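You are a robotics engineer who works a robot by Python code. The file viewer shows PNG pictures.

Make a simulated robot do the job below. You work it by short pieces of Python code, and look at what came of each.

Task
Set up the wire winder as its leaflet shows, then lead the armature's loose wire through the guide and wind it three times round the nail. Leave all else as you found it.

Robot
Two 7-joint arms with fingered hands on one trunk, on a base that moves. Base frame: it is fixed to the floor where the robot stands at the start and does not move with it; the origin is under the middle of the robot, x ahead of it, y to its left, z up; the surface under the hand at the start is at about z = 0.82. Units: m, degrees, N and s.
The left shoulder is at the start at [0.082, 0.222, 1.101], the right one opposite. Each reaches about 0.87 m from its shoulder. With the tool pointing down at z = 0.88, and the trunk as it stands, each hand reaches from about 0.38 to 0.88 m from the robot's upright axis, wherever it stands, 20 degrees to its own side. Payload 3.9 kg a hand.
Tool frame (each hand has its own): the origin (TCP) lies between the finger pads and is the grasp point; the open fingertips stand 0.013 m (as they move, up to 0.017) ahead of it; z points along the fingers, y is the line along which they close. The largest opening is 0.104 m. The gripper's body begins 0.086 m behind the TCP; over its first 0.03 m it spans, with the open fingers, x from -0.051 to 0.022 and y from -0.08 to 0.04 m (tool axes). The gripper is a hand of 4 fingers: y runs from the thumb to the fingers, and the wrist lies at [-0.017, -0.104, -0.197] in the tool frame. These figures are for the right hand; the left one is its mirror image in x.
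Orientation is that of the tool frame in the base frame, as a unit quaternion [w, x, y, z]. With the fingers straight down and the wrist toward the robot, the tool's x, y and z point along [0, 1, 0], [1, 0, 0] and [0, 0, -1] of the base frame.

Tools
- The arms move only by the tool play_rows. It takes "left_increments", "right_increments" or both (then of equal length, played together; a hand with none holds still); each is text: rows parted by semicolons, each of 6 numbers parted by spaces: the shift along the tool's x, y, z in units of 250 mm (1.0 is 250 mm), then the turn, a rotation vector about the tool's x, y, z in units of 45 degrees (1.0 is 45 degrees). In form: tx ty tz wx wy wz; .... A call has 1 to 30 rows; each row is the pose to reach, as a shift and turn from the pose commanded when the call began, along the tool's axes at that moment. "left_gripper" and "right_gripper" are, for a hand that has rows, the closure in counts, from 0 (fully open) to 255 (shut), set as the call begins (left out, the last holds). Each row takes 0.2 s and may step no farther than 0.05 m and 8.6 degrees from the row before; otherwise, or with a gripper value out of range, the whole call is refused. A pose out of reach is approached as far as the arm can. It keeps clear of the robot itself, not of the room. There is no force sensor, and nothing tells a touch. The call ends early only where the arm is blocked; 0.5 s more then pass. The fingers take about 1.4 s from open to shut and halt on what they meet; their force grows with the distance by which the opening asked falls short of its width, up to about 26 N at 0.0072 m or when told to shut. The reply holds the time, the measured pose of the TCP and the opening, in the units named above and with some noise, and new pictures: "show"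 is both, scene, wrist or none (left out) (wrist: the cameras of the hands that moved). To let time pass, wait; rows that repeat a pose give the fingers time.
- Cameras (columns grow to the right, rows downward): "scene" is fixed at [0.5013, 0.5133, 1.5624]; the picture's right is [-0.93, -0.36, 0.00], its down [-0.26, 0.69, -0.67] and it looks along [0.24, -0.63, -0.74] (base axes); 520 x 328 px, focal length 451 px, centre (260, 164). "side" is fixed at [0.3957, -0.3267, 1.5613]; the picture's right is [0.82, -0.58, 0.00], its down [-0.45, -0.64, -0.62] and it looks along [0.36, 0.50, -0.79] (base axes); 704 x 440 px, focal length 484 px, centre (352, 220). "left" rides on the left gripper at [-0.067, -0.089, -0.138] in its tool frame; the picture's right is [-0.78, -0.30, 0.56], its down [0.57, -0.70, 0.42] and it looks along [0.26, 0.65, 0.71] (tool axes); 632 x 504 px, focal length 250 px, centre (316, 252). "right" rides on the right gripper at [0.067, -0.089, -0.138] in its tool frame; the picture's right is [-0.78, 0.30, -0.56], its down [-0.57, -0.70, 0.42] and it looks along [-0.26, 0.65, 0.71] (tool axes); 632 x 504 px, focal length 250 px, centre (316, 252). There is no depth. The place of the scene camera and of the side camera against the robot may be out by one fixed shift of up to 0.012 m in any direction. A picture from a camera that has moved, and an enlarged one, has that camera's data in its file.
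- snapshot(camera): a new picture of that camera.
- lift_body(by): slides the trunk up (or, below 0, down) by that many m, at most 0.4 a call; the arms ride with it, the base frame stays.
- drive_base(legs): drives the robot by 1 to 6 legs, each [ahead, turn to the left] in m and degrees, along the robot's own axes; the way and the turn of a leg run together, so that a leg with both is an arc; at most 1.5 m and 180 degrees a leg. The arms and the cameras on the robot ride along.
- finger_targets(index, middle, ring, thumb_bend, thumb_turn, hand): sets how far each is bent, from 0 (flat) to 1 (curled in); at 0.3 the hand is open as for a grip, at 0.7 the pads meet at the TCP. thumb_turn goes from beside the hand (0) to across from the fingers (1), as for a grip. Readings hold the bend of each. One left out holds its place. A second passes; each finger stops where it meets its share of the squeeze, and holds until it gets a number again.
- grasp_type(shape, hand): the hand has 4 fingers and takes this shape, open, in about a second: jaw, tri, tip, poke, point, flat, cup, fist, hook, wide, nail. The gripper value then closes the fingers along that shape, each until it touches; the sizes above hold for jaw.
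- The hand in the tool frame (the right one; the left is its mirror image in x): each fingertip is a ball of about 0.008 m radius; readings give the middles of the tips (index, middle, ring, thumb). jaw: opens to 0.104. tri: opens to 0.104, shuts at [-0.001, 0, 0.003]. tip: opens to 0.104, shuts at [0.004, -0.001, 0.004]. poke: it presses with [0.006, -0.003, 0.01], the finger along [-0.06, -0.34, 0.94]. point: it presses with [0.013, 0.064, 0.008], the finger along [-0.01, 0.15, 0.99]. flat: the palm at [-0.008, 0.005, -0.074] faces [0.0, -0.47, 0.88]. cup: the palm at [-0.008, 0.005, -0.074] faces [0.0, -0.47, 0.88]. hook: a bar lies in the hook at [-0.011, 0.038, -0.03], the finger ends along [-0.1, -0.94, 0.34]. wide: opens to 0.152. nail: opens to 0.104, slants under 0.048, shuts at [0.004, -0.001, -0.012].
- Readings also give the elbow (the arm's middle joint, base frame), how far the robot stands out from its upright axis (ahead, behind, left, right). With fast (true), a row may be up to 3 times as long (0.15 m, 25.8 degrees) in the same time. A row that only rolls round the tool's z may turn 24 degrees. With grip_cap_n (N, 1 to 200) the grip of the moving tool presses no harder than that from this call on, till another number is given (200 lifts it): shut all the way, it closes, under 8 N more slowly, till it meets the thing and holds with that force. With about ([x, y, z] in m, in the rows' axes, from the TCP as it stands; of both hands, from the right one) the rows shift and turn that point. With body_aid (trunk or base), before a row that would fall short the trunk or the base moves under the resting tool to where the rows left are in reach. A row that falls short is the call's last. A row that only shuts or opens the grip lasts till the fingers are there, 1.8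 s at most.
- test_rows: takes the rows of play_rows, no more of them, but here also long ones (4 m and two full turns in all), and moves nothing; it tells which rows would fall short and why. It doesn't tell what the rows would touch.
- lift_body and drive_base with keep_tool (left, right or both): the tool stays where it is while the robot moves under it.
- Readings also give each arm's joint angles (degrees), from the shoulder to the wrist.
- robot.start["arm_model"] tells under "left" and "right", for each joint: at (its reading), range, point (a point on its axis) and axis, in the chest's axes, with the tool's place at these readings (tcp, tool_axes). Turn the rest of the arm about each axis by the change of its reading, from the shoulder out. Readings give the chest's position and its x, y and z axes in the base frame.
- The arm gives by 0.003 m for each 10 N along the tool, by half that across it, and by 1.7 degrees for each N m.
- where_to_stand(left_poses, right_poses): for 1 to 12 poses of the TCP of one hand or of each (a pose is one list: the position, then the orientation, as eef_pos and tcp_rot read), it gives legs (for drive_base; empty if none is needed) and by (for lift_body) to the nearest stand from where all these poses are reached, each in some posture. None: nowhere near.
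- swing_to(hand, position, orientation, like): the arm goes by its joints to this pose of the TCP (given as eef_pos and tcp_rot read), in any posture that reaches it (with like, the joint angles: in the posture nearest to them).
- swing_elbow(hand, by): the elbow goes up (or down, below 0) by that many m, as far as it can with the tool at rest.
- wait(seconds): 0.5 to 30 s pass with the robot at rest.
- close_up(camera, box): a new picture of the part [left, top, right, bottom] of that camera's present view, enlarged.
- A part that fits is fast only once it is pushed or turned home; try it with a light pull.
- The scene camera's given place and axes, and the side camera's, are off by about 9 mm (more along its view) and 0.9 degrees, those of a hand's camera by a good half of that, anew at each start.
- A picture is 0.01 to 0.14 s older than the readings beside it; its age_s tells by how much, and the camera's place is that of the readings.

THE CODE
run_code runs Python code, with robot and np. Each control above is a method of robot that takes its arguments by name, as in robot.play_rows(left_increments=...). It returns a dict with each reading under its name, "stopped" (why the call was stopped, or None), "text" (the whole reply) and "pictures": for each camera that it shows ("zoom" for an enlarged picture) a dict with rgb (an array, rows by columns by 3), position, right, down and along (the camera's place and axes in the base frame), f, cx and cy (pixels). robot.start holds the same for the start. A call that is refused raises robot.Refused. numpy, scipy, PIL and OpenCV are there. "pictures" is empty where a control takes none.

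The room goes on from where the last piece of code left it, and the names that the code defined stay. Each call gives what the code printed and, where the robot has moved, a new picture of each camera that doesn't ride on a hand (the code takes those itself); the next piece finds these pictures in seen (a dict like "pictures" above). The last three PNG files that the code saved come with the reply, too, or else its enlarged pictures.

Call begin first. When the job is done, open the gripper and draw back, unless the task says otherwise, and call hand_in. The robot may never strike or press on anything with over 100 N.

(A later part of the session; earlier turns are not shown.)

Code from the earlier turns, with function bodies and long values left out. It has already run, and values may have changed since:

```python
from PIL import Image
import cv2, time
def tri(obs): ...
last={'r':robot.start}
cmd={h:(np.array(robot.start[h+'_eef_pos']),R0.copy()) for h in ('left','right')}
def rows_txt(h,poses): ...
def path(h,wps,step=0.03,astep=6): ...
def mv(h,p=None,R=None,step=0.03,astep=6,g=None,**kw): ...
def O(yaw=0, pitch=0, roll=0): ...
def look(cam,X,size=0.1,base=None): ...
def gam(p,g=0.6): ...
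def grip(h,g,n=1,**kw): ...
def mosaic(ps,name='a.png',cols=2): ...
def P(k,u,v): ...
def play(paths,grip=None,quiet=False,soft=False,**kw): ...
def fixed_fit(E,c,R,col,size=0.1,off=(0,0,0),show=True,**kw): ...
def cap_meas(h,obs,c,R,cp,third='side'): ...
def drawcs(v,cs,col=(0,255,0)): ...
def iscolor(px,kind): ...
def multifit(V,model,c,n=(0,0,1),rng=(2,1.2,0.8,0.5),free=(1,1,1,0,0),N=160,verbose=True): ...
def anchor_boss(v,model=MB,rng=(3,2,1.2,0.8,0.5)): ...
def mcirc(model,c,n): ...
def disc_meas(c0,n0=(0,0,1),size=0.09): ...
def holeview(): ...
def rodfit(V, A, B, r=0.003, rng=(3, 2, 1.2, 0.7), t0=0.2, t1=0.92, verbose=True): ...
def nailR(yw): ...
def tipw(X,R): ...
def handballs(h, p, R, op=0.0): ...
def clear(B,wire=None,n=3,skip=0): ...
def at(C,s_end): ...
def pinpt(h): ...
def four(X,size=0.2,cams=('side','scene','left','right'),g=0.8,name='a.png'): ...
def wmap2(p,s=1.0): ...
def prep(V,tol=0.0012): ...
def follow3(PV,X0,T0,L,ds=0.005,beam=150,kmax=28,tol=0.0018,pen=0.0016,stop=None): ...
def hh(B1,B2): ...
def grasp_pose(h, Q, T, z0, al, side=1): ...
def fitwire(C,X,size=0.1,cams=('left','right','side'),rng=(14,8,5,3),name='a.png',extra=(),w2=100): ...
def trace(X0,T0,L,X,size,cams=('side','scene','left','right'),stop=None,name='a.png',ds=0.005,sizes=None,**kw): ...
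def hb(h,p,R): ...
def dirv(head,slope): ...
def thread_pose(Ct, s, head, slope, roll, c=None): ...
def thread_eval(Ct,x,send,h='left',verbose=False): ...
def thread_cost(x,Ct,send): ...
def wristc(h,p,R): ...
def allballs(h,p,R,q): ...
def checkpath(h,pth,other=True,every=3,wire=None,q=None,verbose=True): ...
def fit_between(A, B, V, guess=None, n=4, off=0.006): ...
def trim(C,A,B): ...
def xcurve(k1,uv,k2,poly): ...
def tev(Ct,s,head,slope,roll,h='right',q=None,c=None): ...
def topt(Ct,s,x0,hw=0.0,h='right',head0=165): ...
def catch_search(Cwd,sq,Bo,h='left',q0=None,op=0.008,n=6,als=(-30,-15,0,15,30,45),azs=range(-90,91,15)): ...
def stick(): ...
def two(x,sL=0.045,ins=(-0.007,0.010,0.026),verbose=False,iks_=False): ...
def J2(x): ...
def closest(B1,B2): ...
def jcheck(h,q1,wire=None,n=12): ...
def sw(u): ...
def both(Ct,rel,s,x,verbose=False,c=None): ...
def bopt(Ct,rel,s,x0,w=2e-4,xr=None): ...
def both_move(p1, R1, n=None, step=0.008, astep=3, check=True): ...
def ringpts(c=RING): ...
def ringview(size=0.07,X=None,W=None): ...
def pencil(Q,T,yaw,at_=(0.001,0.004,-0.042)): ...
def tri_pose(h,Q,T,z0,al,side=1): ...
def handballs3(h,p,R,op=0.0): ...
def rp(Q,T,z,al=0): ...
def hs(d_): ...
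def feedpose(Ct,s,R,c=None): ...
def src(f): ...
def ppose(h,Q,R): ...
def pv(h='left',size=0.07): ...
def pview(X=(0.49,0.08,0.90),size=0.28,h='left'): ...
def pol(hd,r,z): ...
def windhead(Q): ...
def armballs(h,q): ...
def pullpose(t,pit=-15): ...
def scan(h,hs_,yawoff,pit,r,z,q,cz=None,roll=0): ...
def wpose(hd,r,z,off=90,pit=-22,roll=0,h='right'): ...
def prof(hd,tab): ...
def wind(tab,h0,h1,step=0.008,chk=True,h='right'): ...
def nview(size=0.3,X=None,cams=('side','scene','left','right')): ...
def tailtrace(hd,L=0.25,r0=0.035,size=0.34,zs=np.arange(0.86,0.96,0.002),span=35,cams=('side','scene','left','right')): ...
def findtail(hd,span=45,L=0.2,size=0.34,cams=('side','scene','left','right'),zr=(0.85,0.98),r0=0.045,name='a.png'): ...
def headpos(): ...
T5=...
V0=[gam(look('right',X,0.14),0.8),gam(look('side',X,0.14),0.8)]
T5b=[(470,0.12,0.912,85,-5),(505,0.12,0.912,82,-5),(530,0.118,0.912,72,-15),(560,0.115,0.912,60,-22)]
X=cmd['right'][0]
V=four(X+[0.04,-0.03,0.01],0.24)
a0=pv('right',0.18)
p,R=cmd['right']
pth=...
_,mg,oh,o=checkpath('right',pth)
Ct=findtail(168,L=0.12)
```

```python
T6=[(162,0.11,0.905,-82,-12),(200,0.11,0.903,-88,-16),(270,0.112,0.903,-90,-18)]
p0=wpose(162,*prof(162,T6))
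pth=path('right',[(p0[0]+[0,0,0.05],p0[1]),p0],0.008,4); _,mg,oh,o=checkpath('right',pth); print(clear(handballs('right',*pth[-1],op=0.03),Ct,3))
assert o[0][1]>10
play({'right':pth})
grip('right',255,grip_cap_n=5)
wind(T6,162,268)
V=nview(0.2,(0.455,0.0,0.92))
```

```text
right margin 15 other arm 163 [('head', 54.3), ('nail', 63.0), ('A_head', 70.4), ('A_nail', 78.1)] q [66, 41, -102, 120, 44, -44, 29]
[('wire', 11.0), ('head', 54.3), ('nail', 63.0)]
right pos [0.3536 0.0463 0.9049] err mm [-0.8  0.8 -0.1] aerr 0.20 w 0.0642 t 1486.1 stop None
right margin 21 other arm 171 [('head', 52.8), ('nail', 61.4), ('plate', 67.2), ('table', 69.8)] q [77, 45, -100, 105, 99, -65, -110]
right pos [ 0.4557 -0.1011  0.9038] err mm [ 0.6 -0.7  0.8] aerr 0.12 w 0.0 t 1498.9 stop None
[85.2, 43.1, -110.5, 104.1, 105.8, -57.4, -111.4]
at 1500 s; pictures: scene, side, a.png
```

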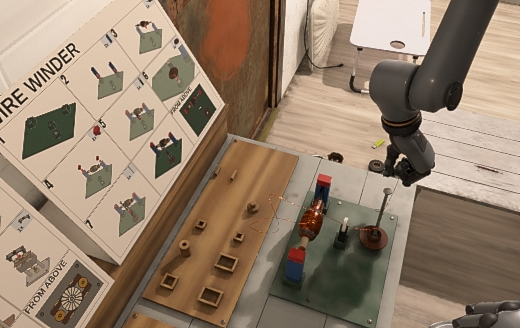

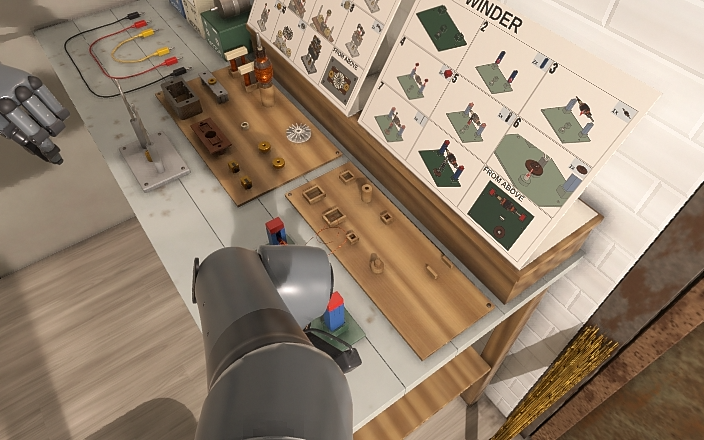

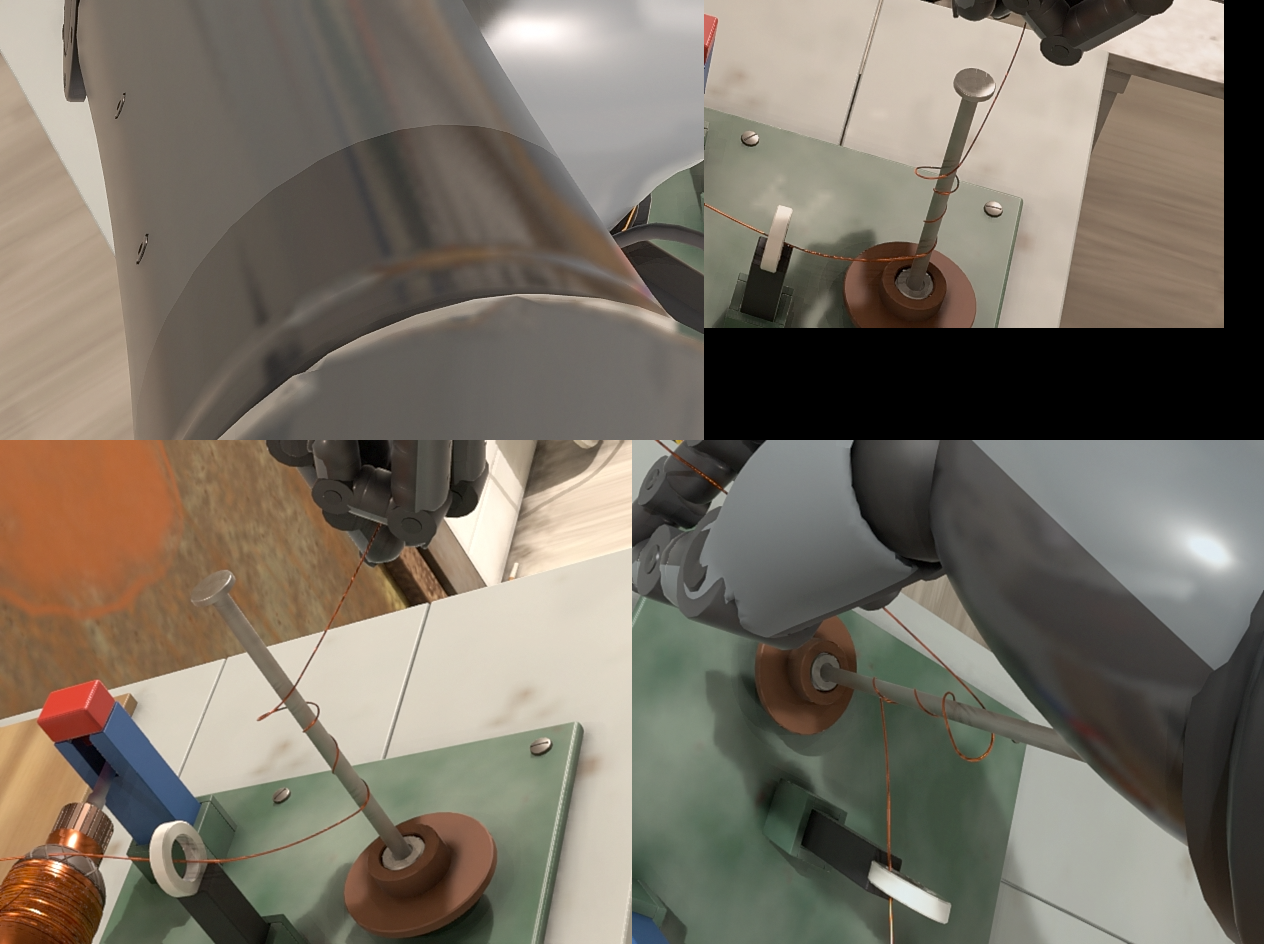

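```python
T6b=[(200,0.112,0.905,-86,-5),(225,0.112,0.905,-86,-5),(270,0.112,0.903,-90,-18)]
wind(T6b,268,222)
grip('right',90)
X=cmd['right'][0]; V=four(X+[0.03,0.03,0.01],0.24)
```

```text
right margin 31 other arm 271 [('head', 51.3), ('nail', 59.9), ('plate', 69.1), ('table', 70.0)] q [73, 51, -101, 113, 108, -47, -76]
right pos [ 0.3764 -0.0641  0.9056] err mm [ 0.6 -0.7  0.6] aerr 0.34 w 0.0 t 1506.5 stop None
[82.9, 49.5, -109.7, 113.1, 117.0, -40.3, -80.3]
at 1508 s; pictures: scene, side, a.png
```

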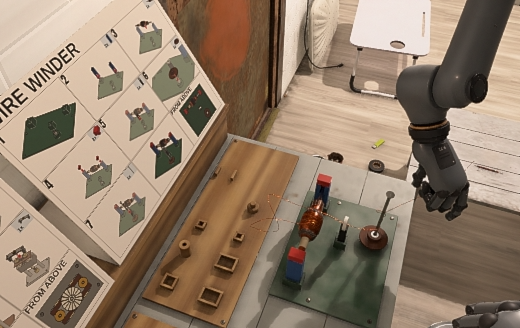

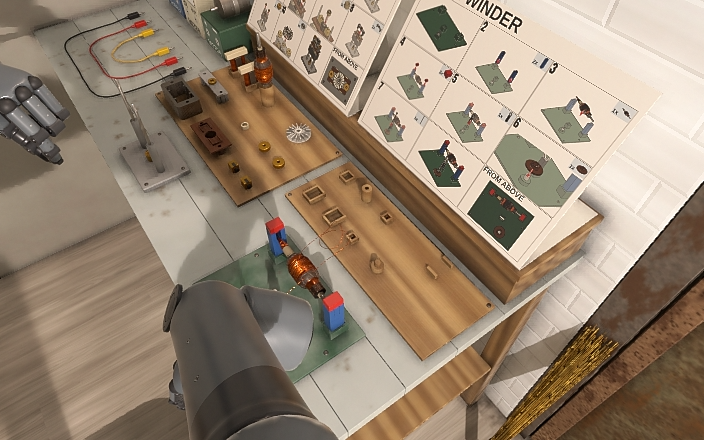

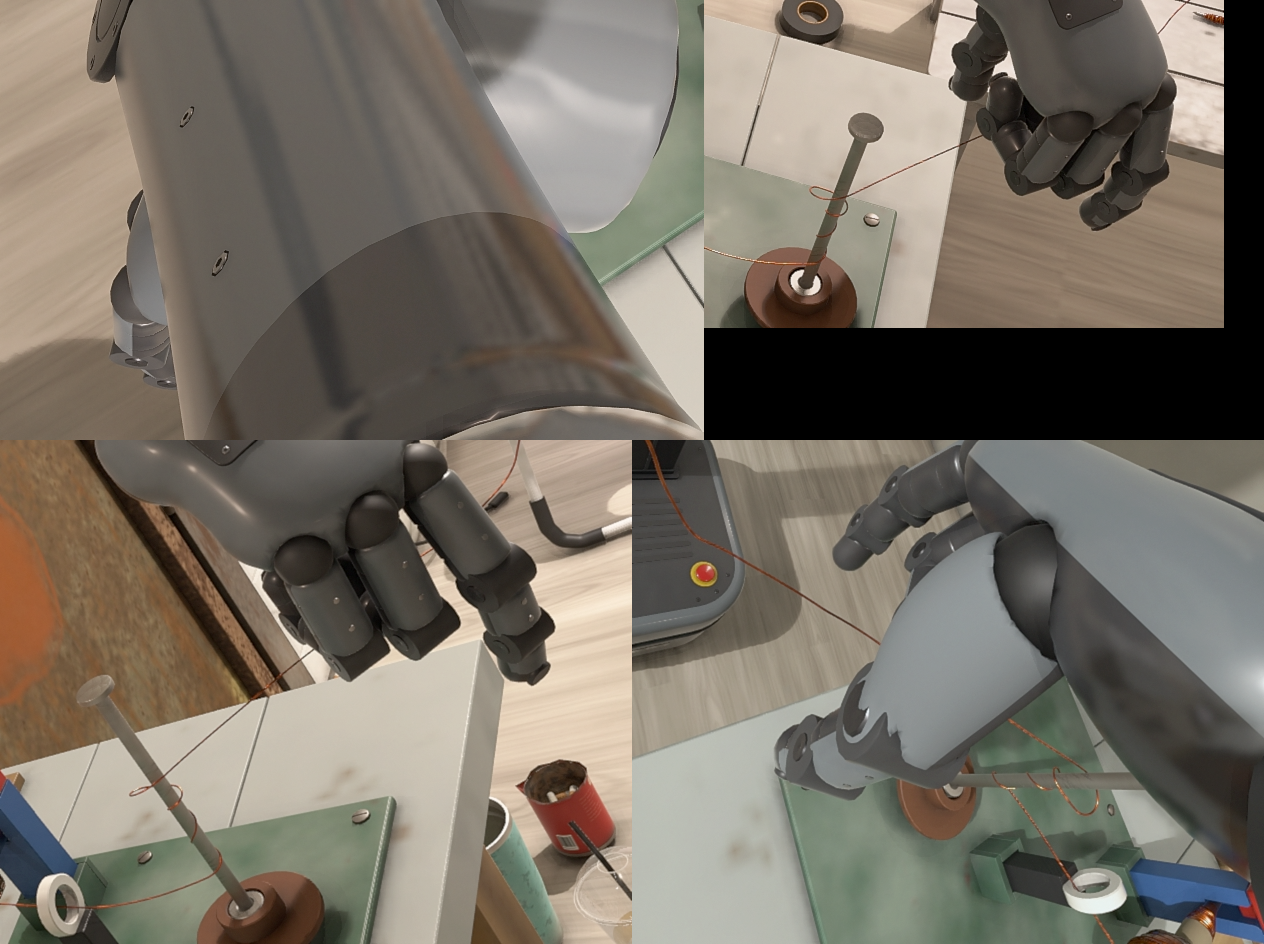

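```python
p,R=cmd['right']; mv('right',p+[0,0,0.10],R,step=0.01)
pth=path('right',[(np.array([0.46,-0.12,1.01]),O(110,-5,0)),(np.array([0.545,-0.10,0.99]),O(95,10,0))],0.015,5); _,mg,oh,o=checkpath('right',pth)
assert mg>2 and o[0][1]>20
play({'right':pth},grip={'right':200}); print(last['r']['right_joint angles'])
V=nview(0.13,(0.46,0.012,0.91))
```

```text
right pos [ 0.376  -0.0638  1.0055] err mm [ 0.2 -0.4  0.5] aerr 0.32 w 0.0698 t 1510.1 stop None
right margin 22 other arm 274 [('head', 78.9), ('postR', 81.5), ('nail', 87.0), ('arm', 113.7)] q [70, 59, -84, 91, 136, -47, -76]
right pos [ 0.5459 -0.1007  0.989 ] err mm [ 0.9 -0.7 -1. ] aerr 0.28 w 0.0232 t 1513.2 stop None
[76.5, 59.6, -92.0, 90.1, 143.9, -44.7, -80.5]
at 1513 s; pictures: scene, side, a.png
```

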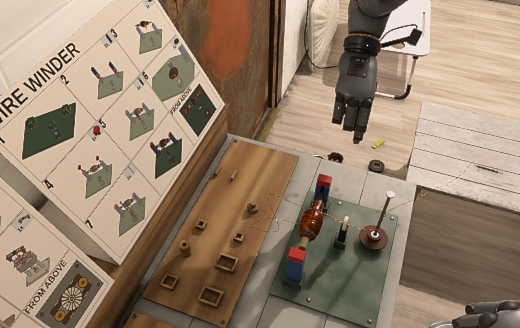

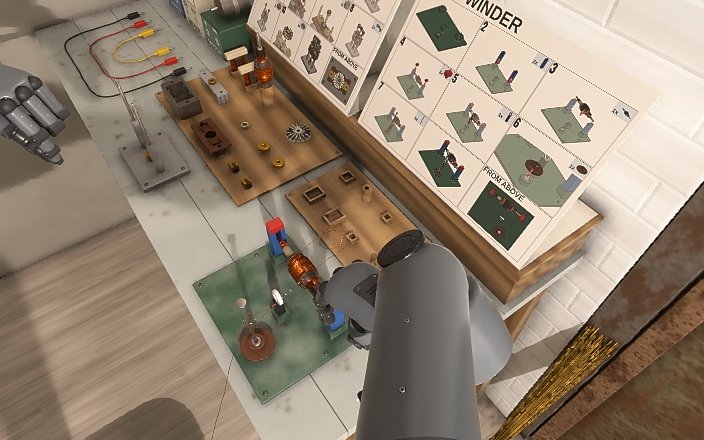

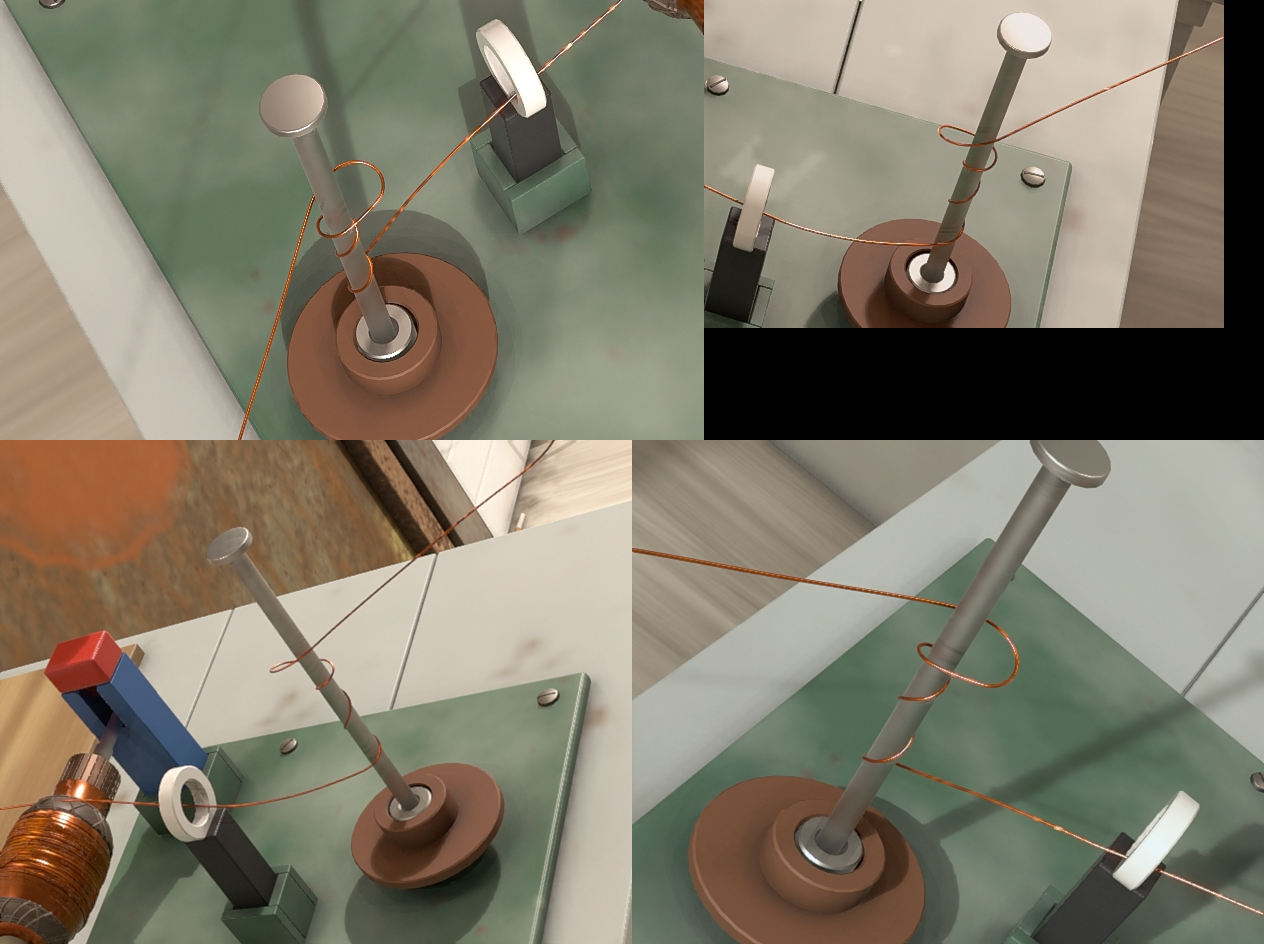

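```python
VN=V
hd,e1=tri([P(0,293,103),P(1,1024,33),P(2,228,543)]); ft,e2=tri([P(0,383,335),P(1,931,273),P(2,409,803),P(3,831,846)])
ax=(hd-ft)/np.linalg.norm(hd-ft); print('head',hd,e1,'foot',ft,e2,'tilt',np.degrees(np.arccos(ax[2])))
lobe,e=tri([P(0,383,182),P(1,939,132),P(3,1017,665)]); d=lobe-ft; print('lobe',lobe,e,'radius',np.linalg.norm(d-ax*(d@ax)))
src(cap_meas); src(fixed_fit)
V=ringview(0.08)
```

```text
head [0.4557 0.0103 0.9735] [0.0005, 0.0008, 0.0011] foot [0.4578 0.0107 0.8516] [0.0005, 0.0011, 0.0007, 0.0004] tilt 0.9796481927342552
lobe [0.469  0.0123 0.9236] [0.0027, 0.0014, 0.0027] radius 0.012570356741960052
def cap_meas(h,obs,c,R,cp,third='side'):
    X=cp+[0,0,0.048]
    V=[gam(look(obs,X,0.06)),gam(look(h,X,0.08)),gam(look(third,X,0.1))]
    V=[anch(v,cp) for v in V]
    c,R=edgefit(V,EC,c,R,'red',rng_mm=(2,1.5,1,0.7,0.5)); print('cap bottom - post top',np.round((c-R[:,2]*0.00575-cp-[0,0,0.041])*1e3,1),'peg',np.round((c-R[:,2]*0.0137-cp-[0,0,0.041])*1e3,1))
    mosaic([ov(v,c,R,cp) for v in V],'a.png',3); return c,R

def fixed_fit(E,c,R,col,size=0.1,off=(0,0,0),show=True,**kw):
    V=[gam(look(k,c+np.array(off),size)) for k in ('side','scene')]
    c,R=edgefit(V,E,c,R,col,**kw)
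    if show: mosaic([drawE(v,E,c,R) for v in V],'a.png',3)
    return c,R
at 1513 s; pictures: a.png
```

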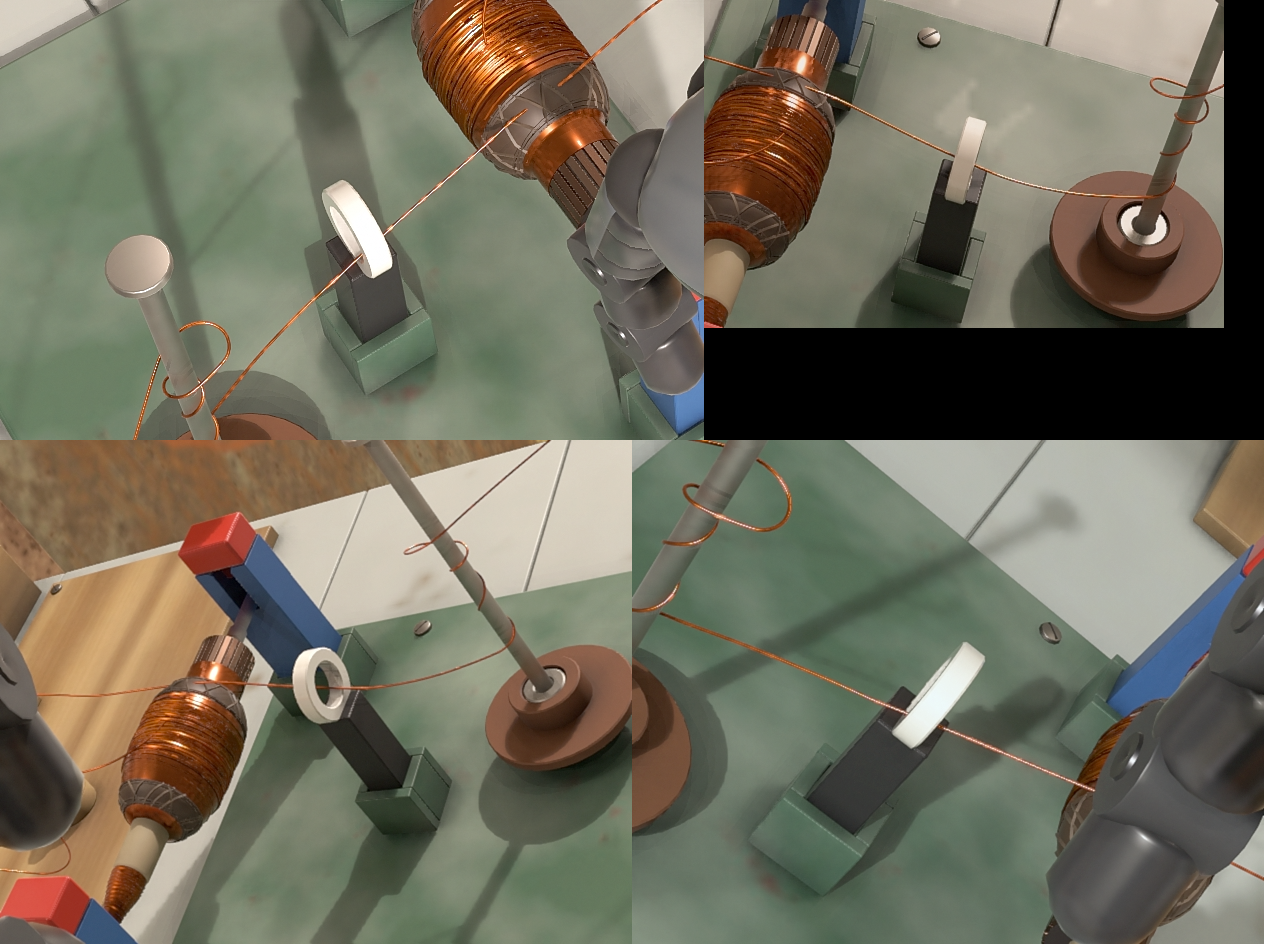

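```python
print('ring now',tri([P(0,356,229),P(1,966,160)]),'earlier',tri([P(0,345,228),P(1,974,166)]))
pth=path('right',[(np.array([0.54,-0.16,1.08]),O(85,5,0)),(np.array([0.50,-0.33,1.12]),O(60,0,0))],0.02,5); _,mg,oh,o=checkpath('right',pth)
pl=path('left',[(np.array([0.34,0.32,1.12]),cmd['left'][1])],0.02,5); checkpath('left',pl)
print(robot.test_rows(right_increments=rows_txt('right',pth))['text'][:60])
```

```text
ring now (array([0.5149, 0.0363, 0.8918]), [0.0001, 0.0001]) earlier (array([0.5124, 0.0379, 0.8923]), [0.0002, 0.0002])
right margin 24 other arm 387 [('postR', 98.8), ('head', 113.9), ('nail', 122.8), ('arm', 131.0)] q [80, 104, -88, 116, 129, -47, -48]
left margin 2 other arm 395 [('trunk', 184.3), ('rods', 195.1), ('A_rods', 215.8), ('lever', 274.0)] q [93, 145, -115, 136, 156, -46, -86]
every row is in reach
right fingertips at the last pose, as
at 1513 s; pictures: scene, side
```

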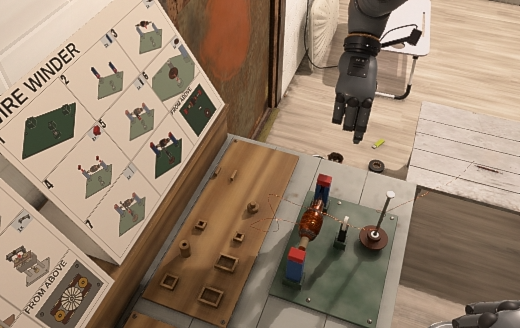

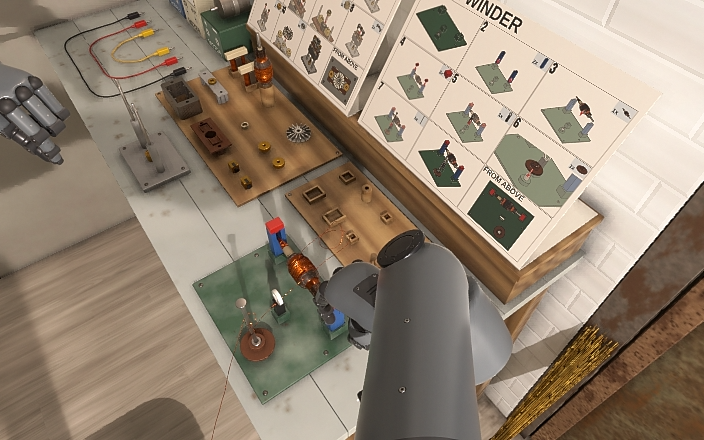

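```python
pth=path('right',[(np.array([0.54,-0.16,1.08]),O(85,5,0)),(np.array([0.50,-0.31,1.11]),O(60,0,0))],0.02,5)
play({'right':pth,'left':[cmd['left']]},grip={'right':0,'left':0})
V=[gam(look(k,np.array(X),0.11),0.8) for X in ((0.575,0.135,0.88),(0.575,-0.025,0.88)) for k in ('side','scene','right')]
mosaic(V,'a.png',3)
```

```text
right pos [ 0.5008 -0.3101  1.1119] err mm [ 0.8 -0.1  1.9] aerr 0.38 w 0.0906 t 1516.6 stop None
left pos [0.3405 0.2789 1.101 ] err mm [ 0.5 -1.1  1. ] aerr 0.41 w 0.1024 t 1516.6 stop None
at 1518 s; pictures: scene, side, a.png
```

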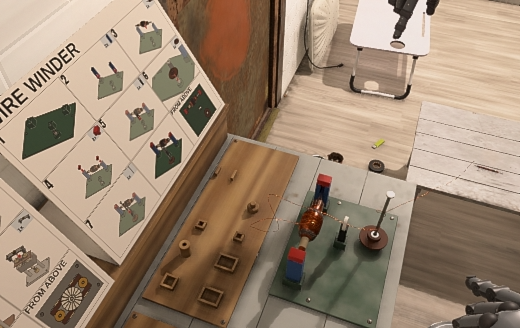

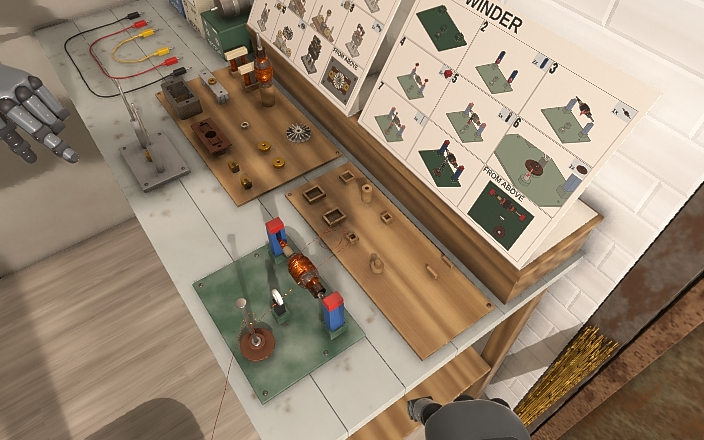

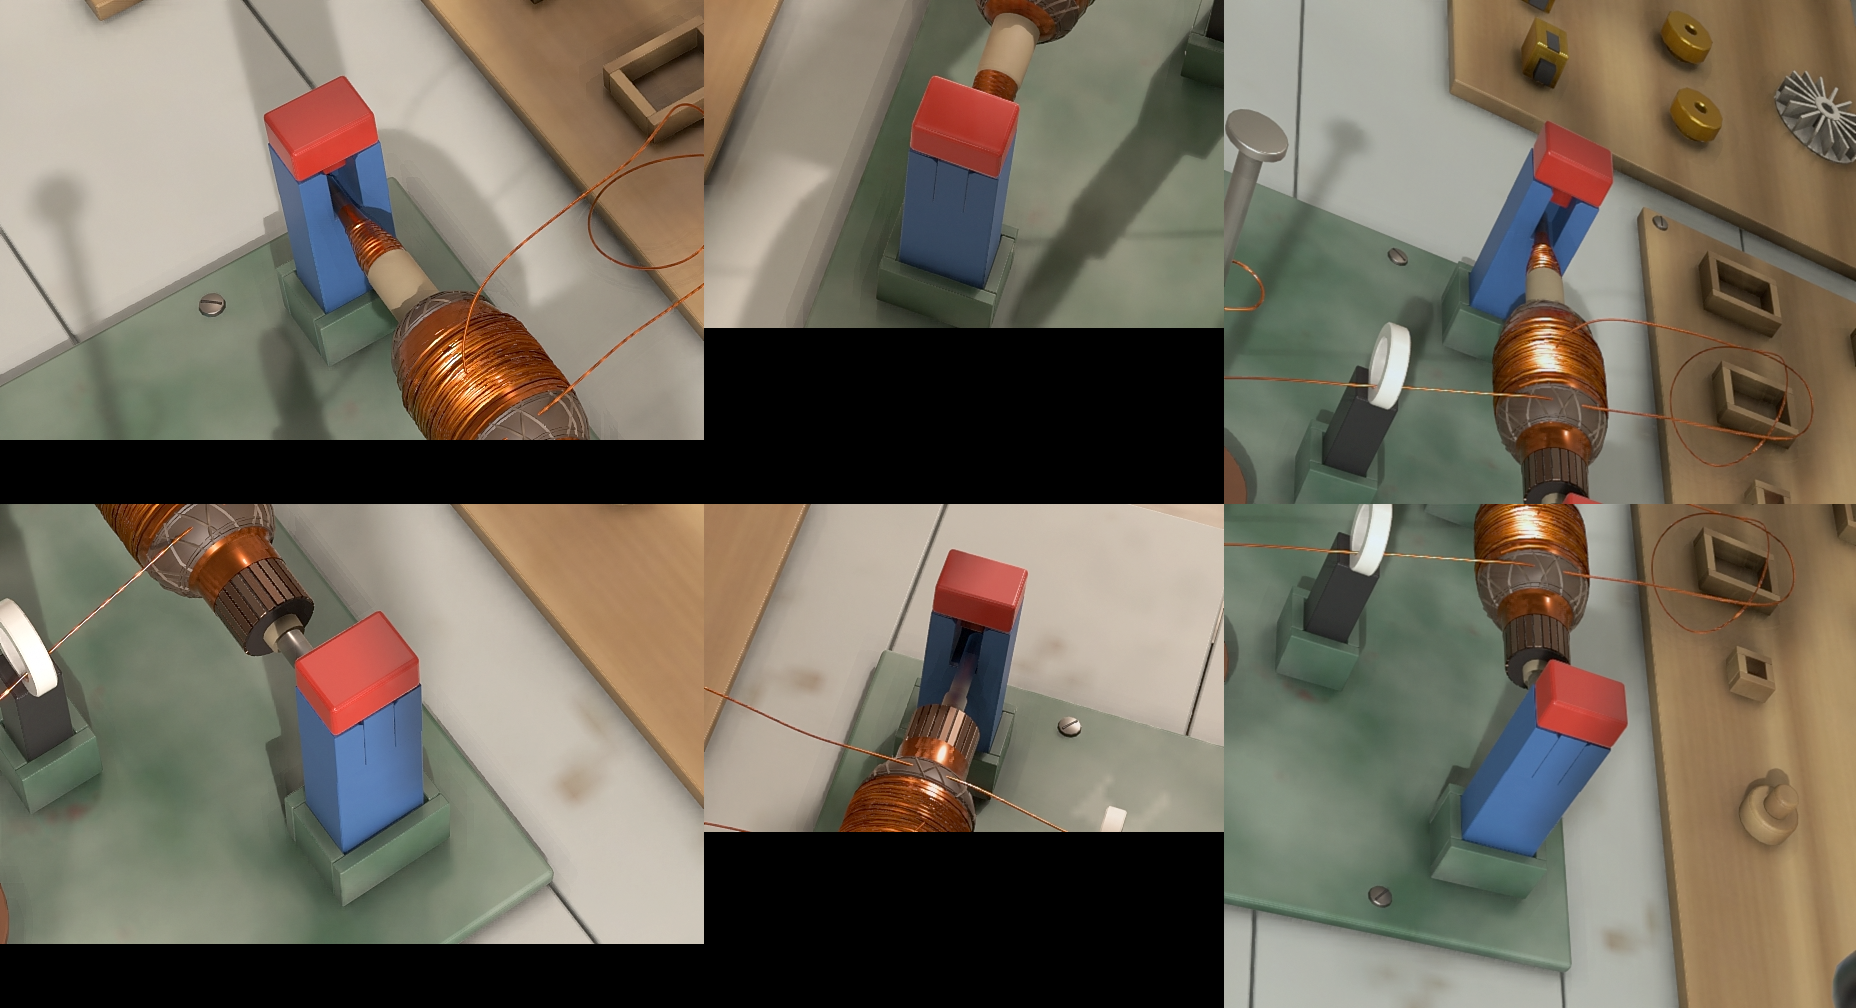

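```python
last['r']=robot.wait(seconds=15)
s0=robot.start['pictures']['side']['rgb']; s1=robot.snapshot(camera='side')['pictures']['side']['rgb']
up=lambda a:cv2.resize(a[0:240,20:400],None,fx=2,fy=2,interpolation=cv2.INTER_CUBIC)
Image.fromarray(np.hstack([up(s0),up(s1)])).save('b.png')
z=robot.close_up(camera='side',box=[350,0,660,270])['pictures']['zoom']['rgb']
z2=robot.close_up(camera='side',box=[440,160,560,260])['pictures']['zoom']['rgb']
H=max(z.shape[0],z2.shape[0]); pad=lambda a:np.pad(a,((0,H-a.shape[0]),(0,0),(0,0)))
Image.fromarray(np.hstack([pad(z),pad(z2)])).save('c.png')
V=[gam(look('side',np.array([0.50,0.03,0.89]),0.30),0.8),gam(look('scene',np.array([0.48,0.02,0.905]),0.18),0.8),gam(look('left',np.array([0.475,0.02,0.905]),0.16),0.8),gam(look('right',np.array([0.475,0.02,0.905]),0.16),0.8)]; mosaic(V,'a.png',2)
print(last['r']['left_grip_width'],last['r']['right_grip_width'],last['r']['robot x, y, heading'])
```

```text
0.1024 0.0906 [0.002, 0.0008, 0.6]
at 1537 s; pictures: scene, side, b.png, c.png, a.png
```

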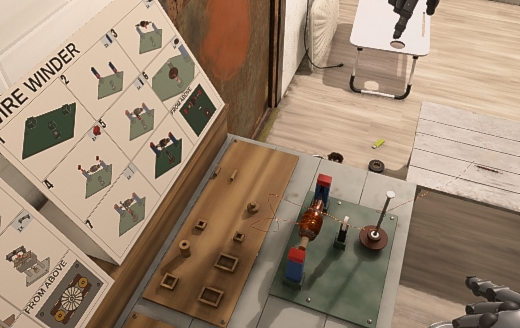

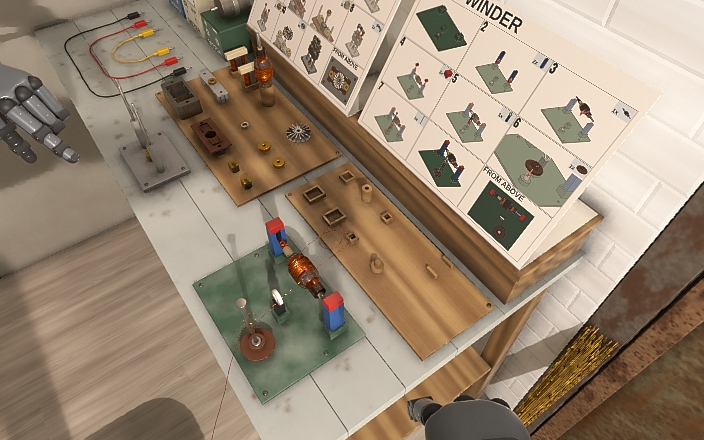

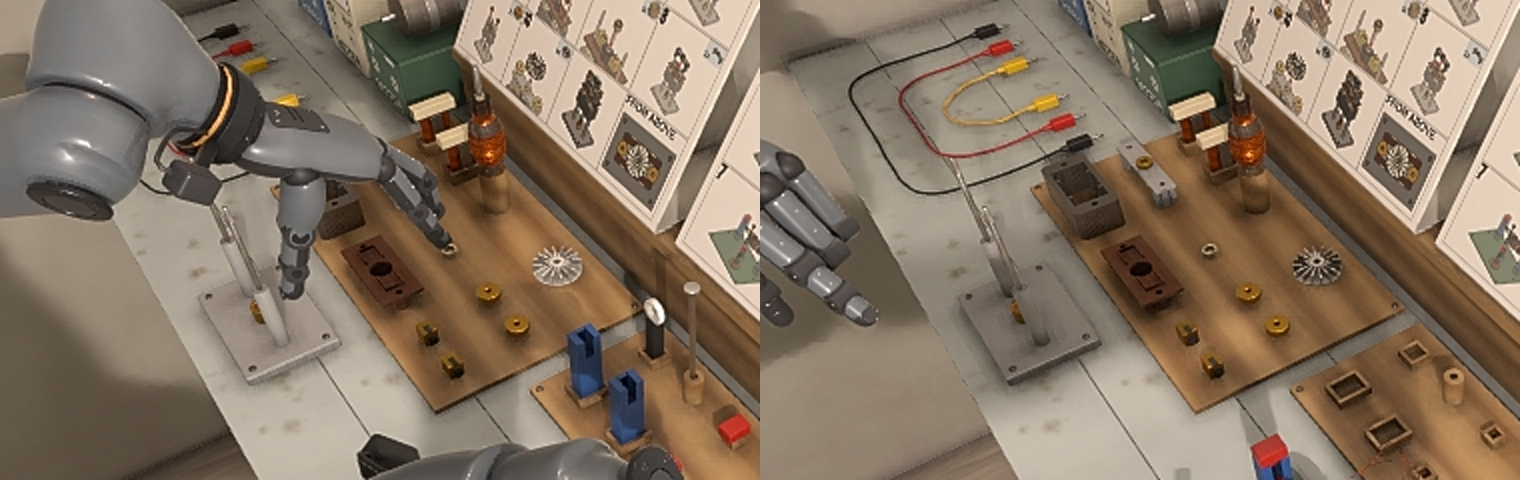

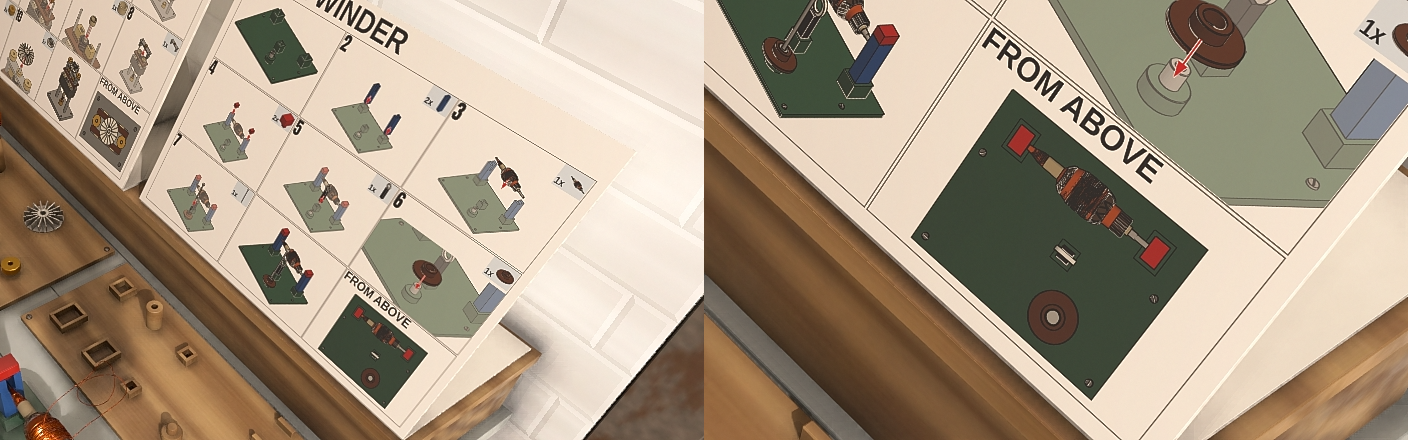

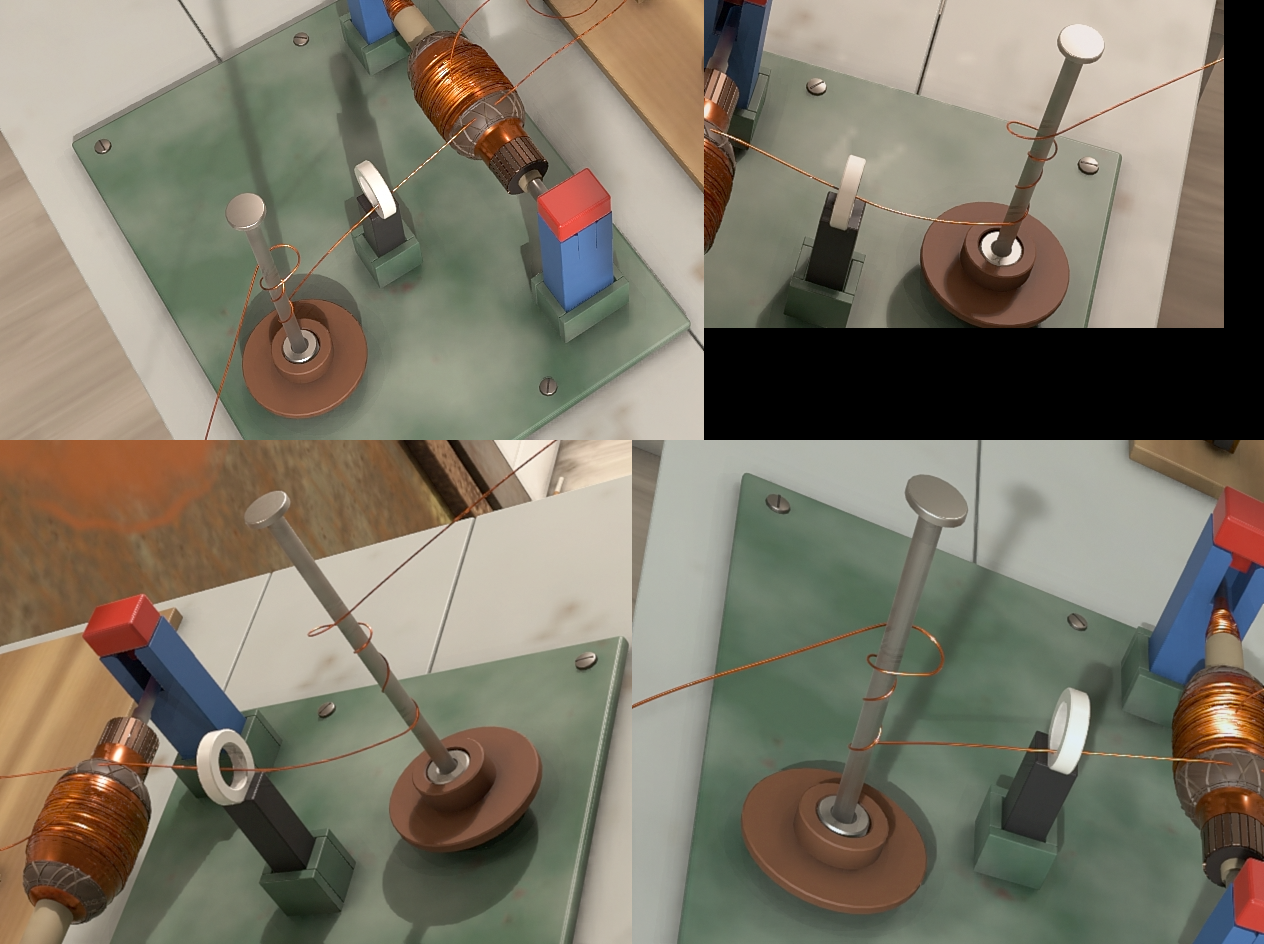

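Request:
hand_in()

```text
Handed in.
```

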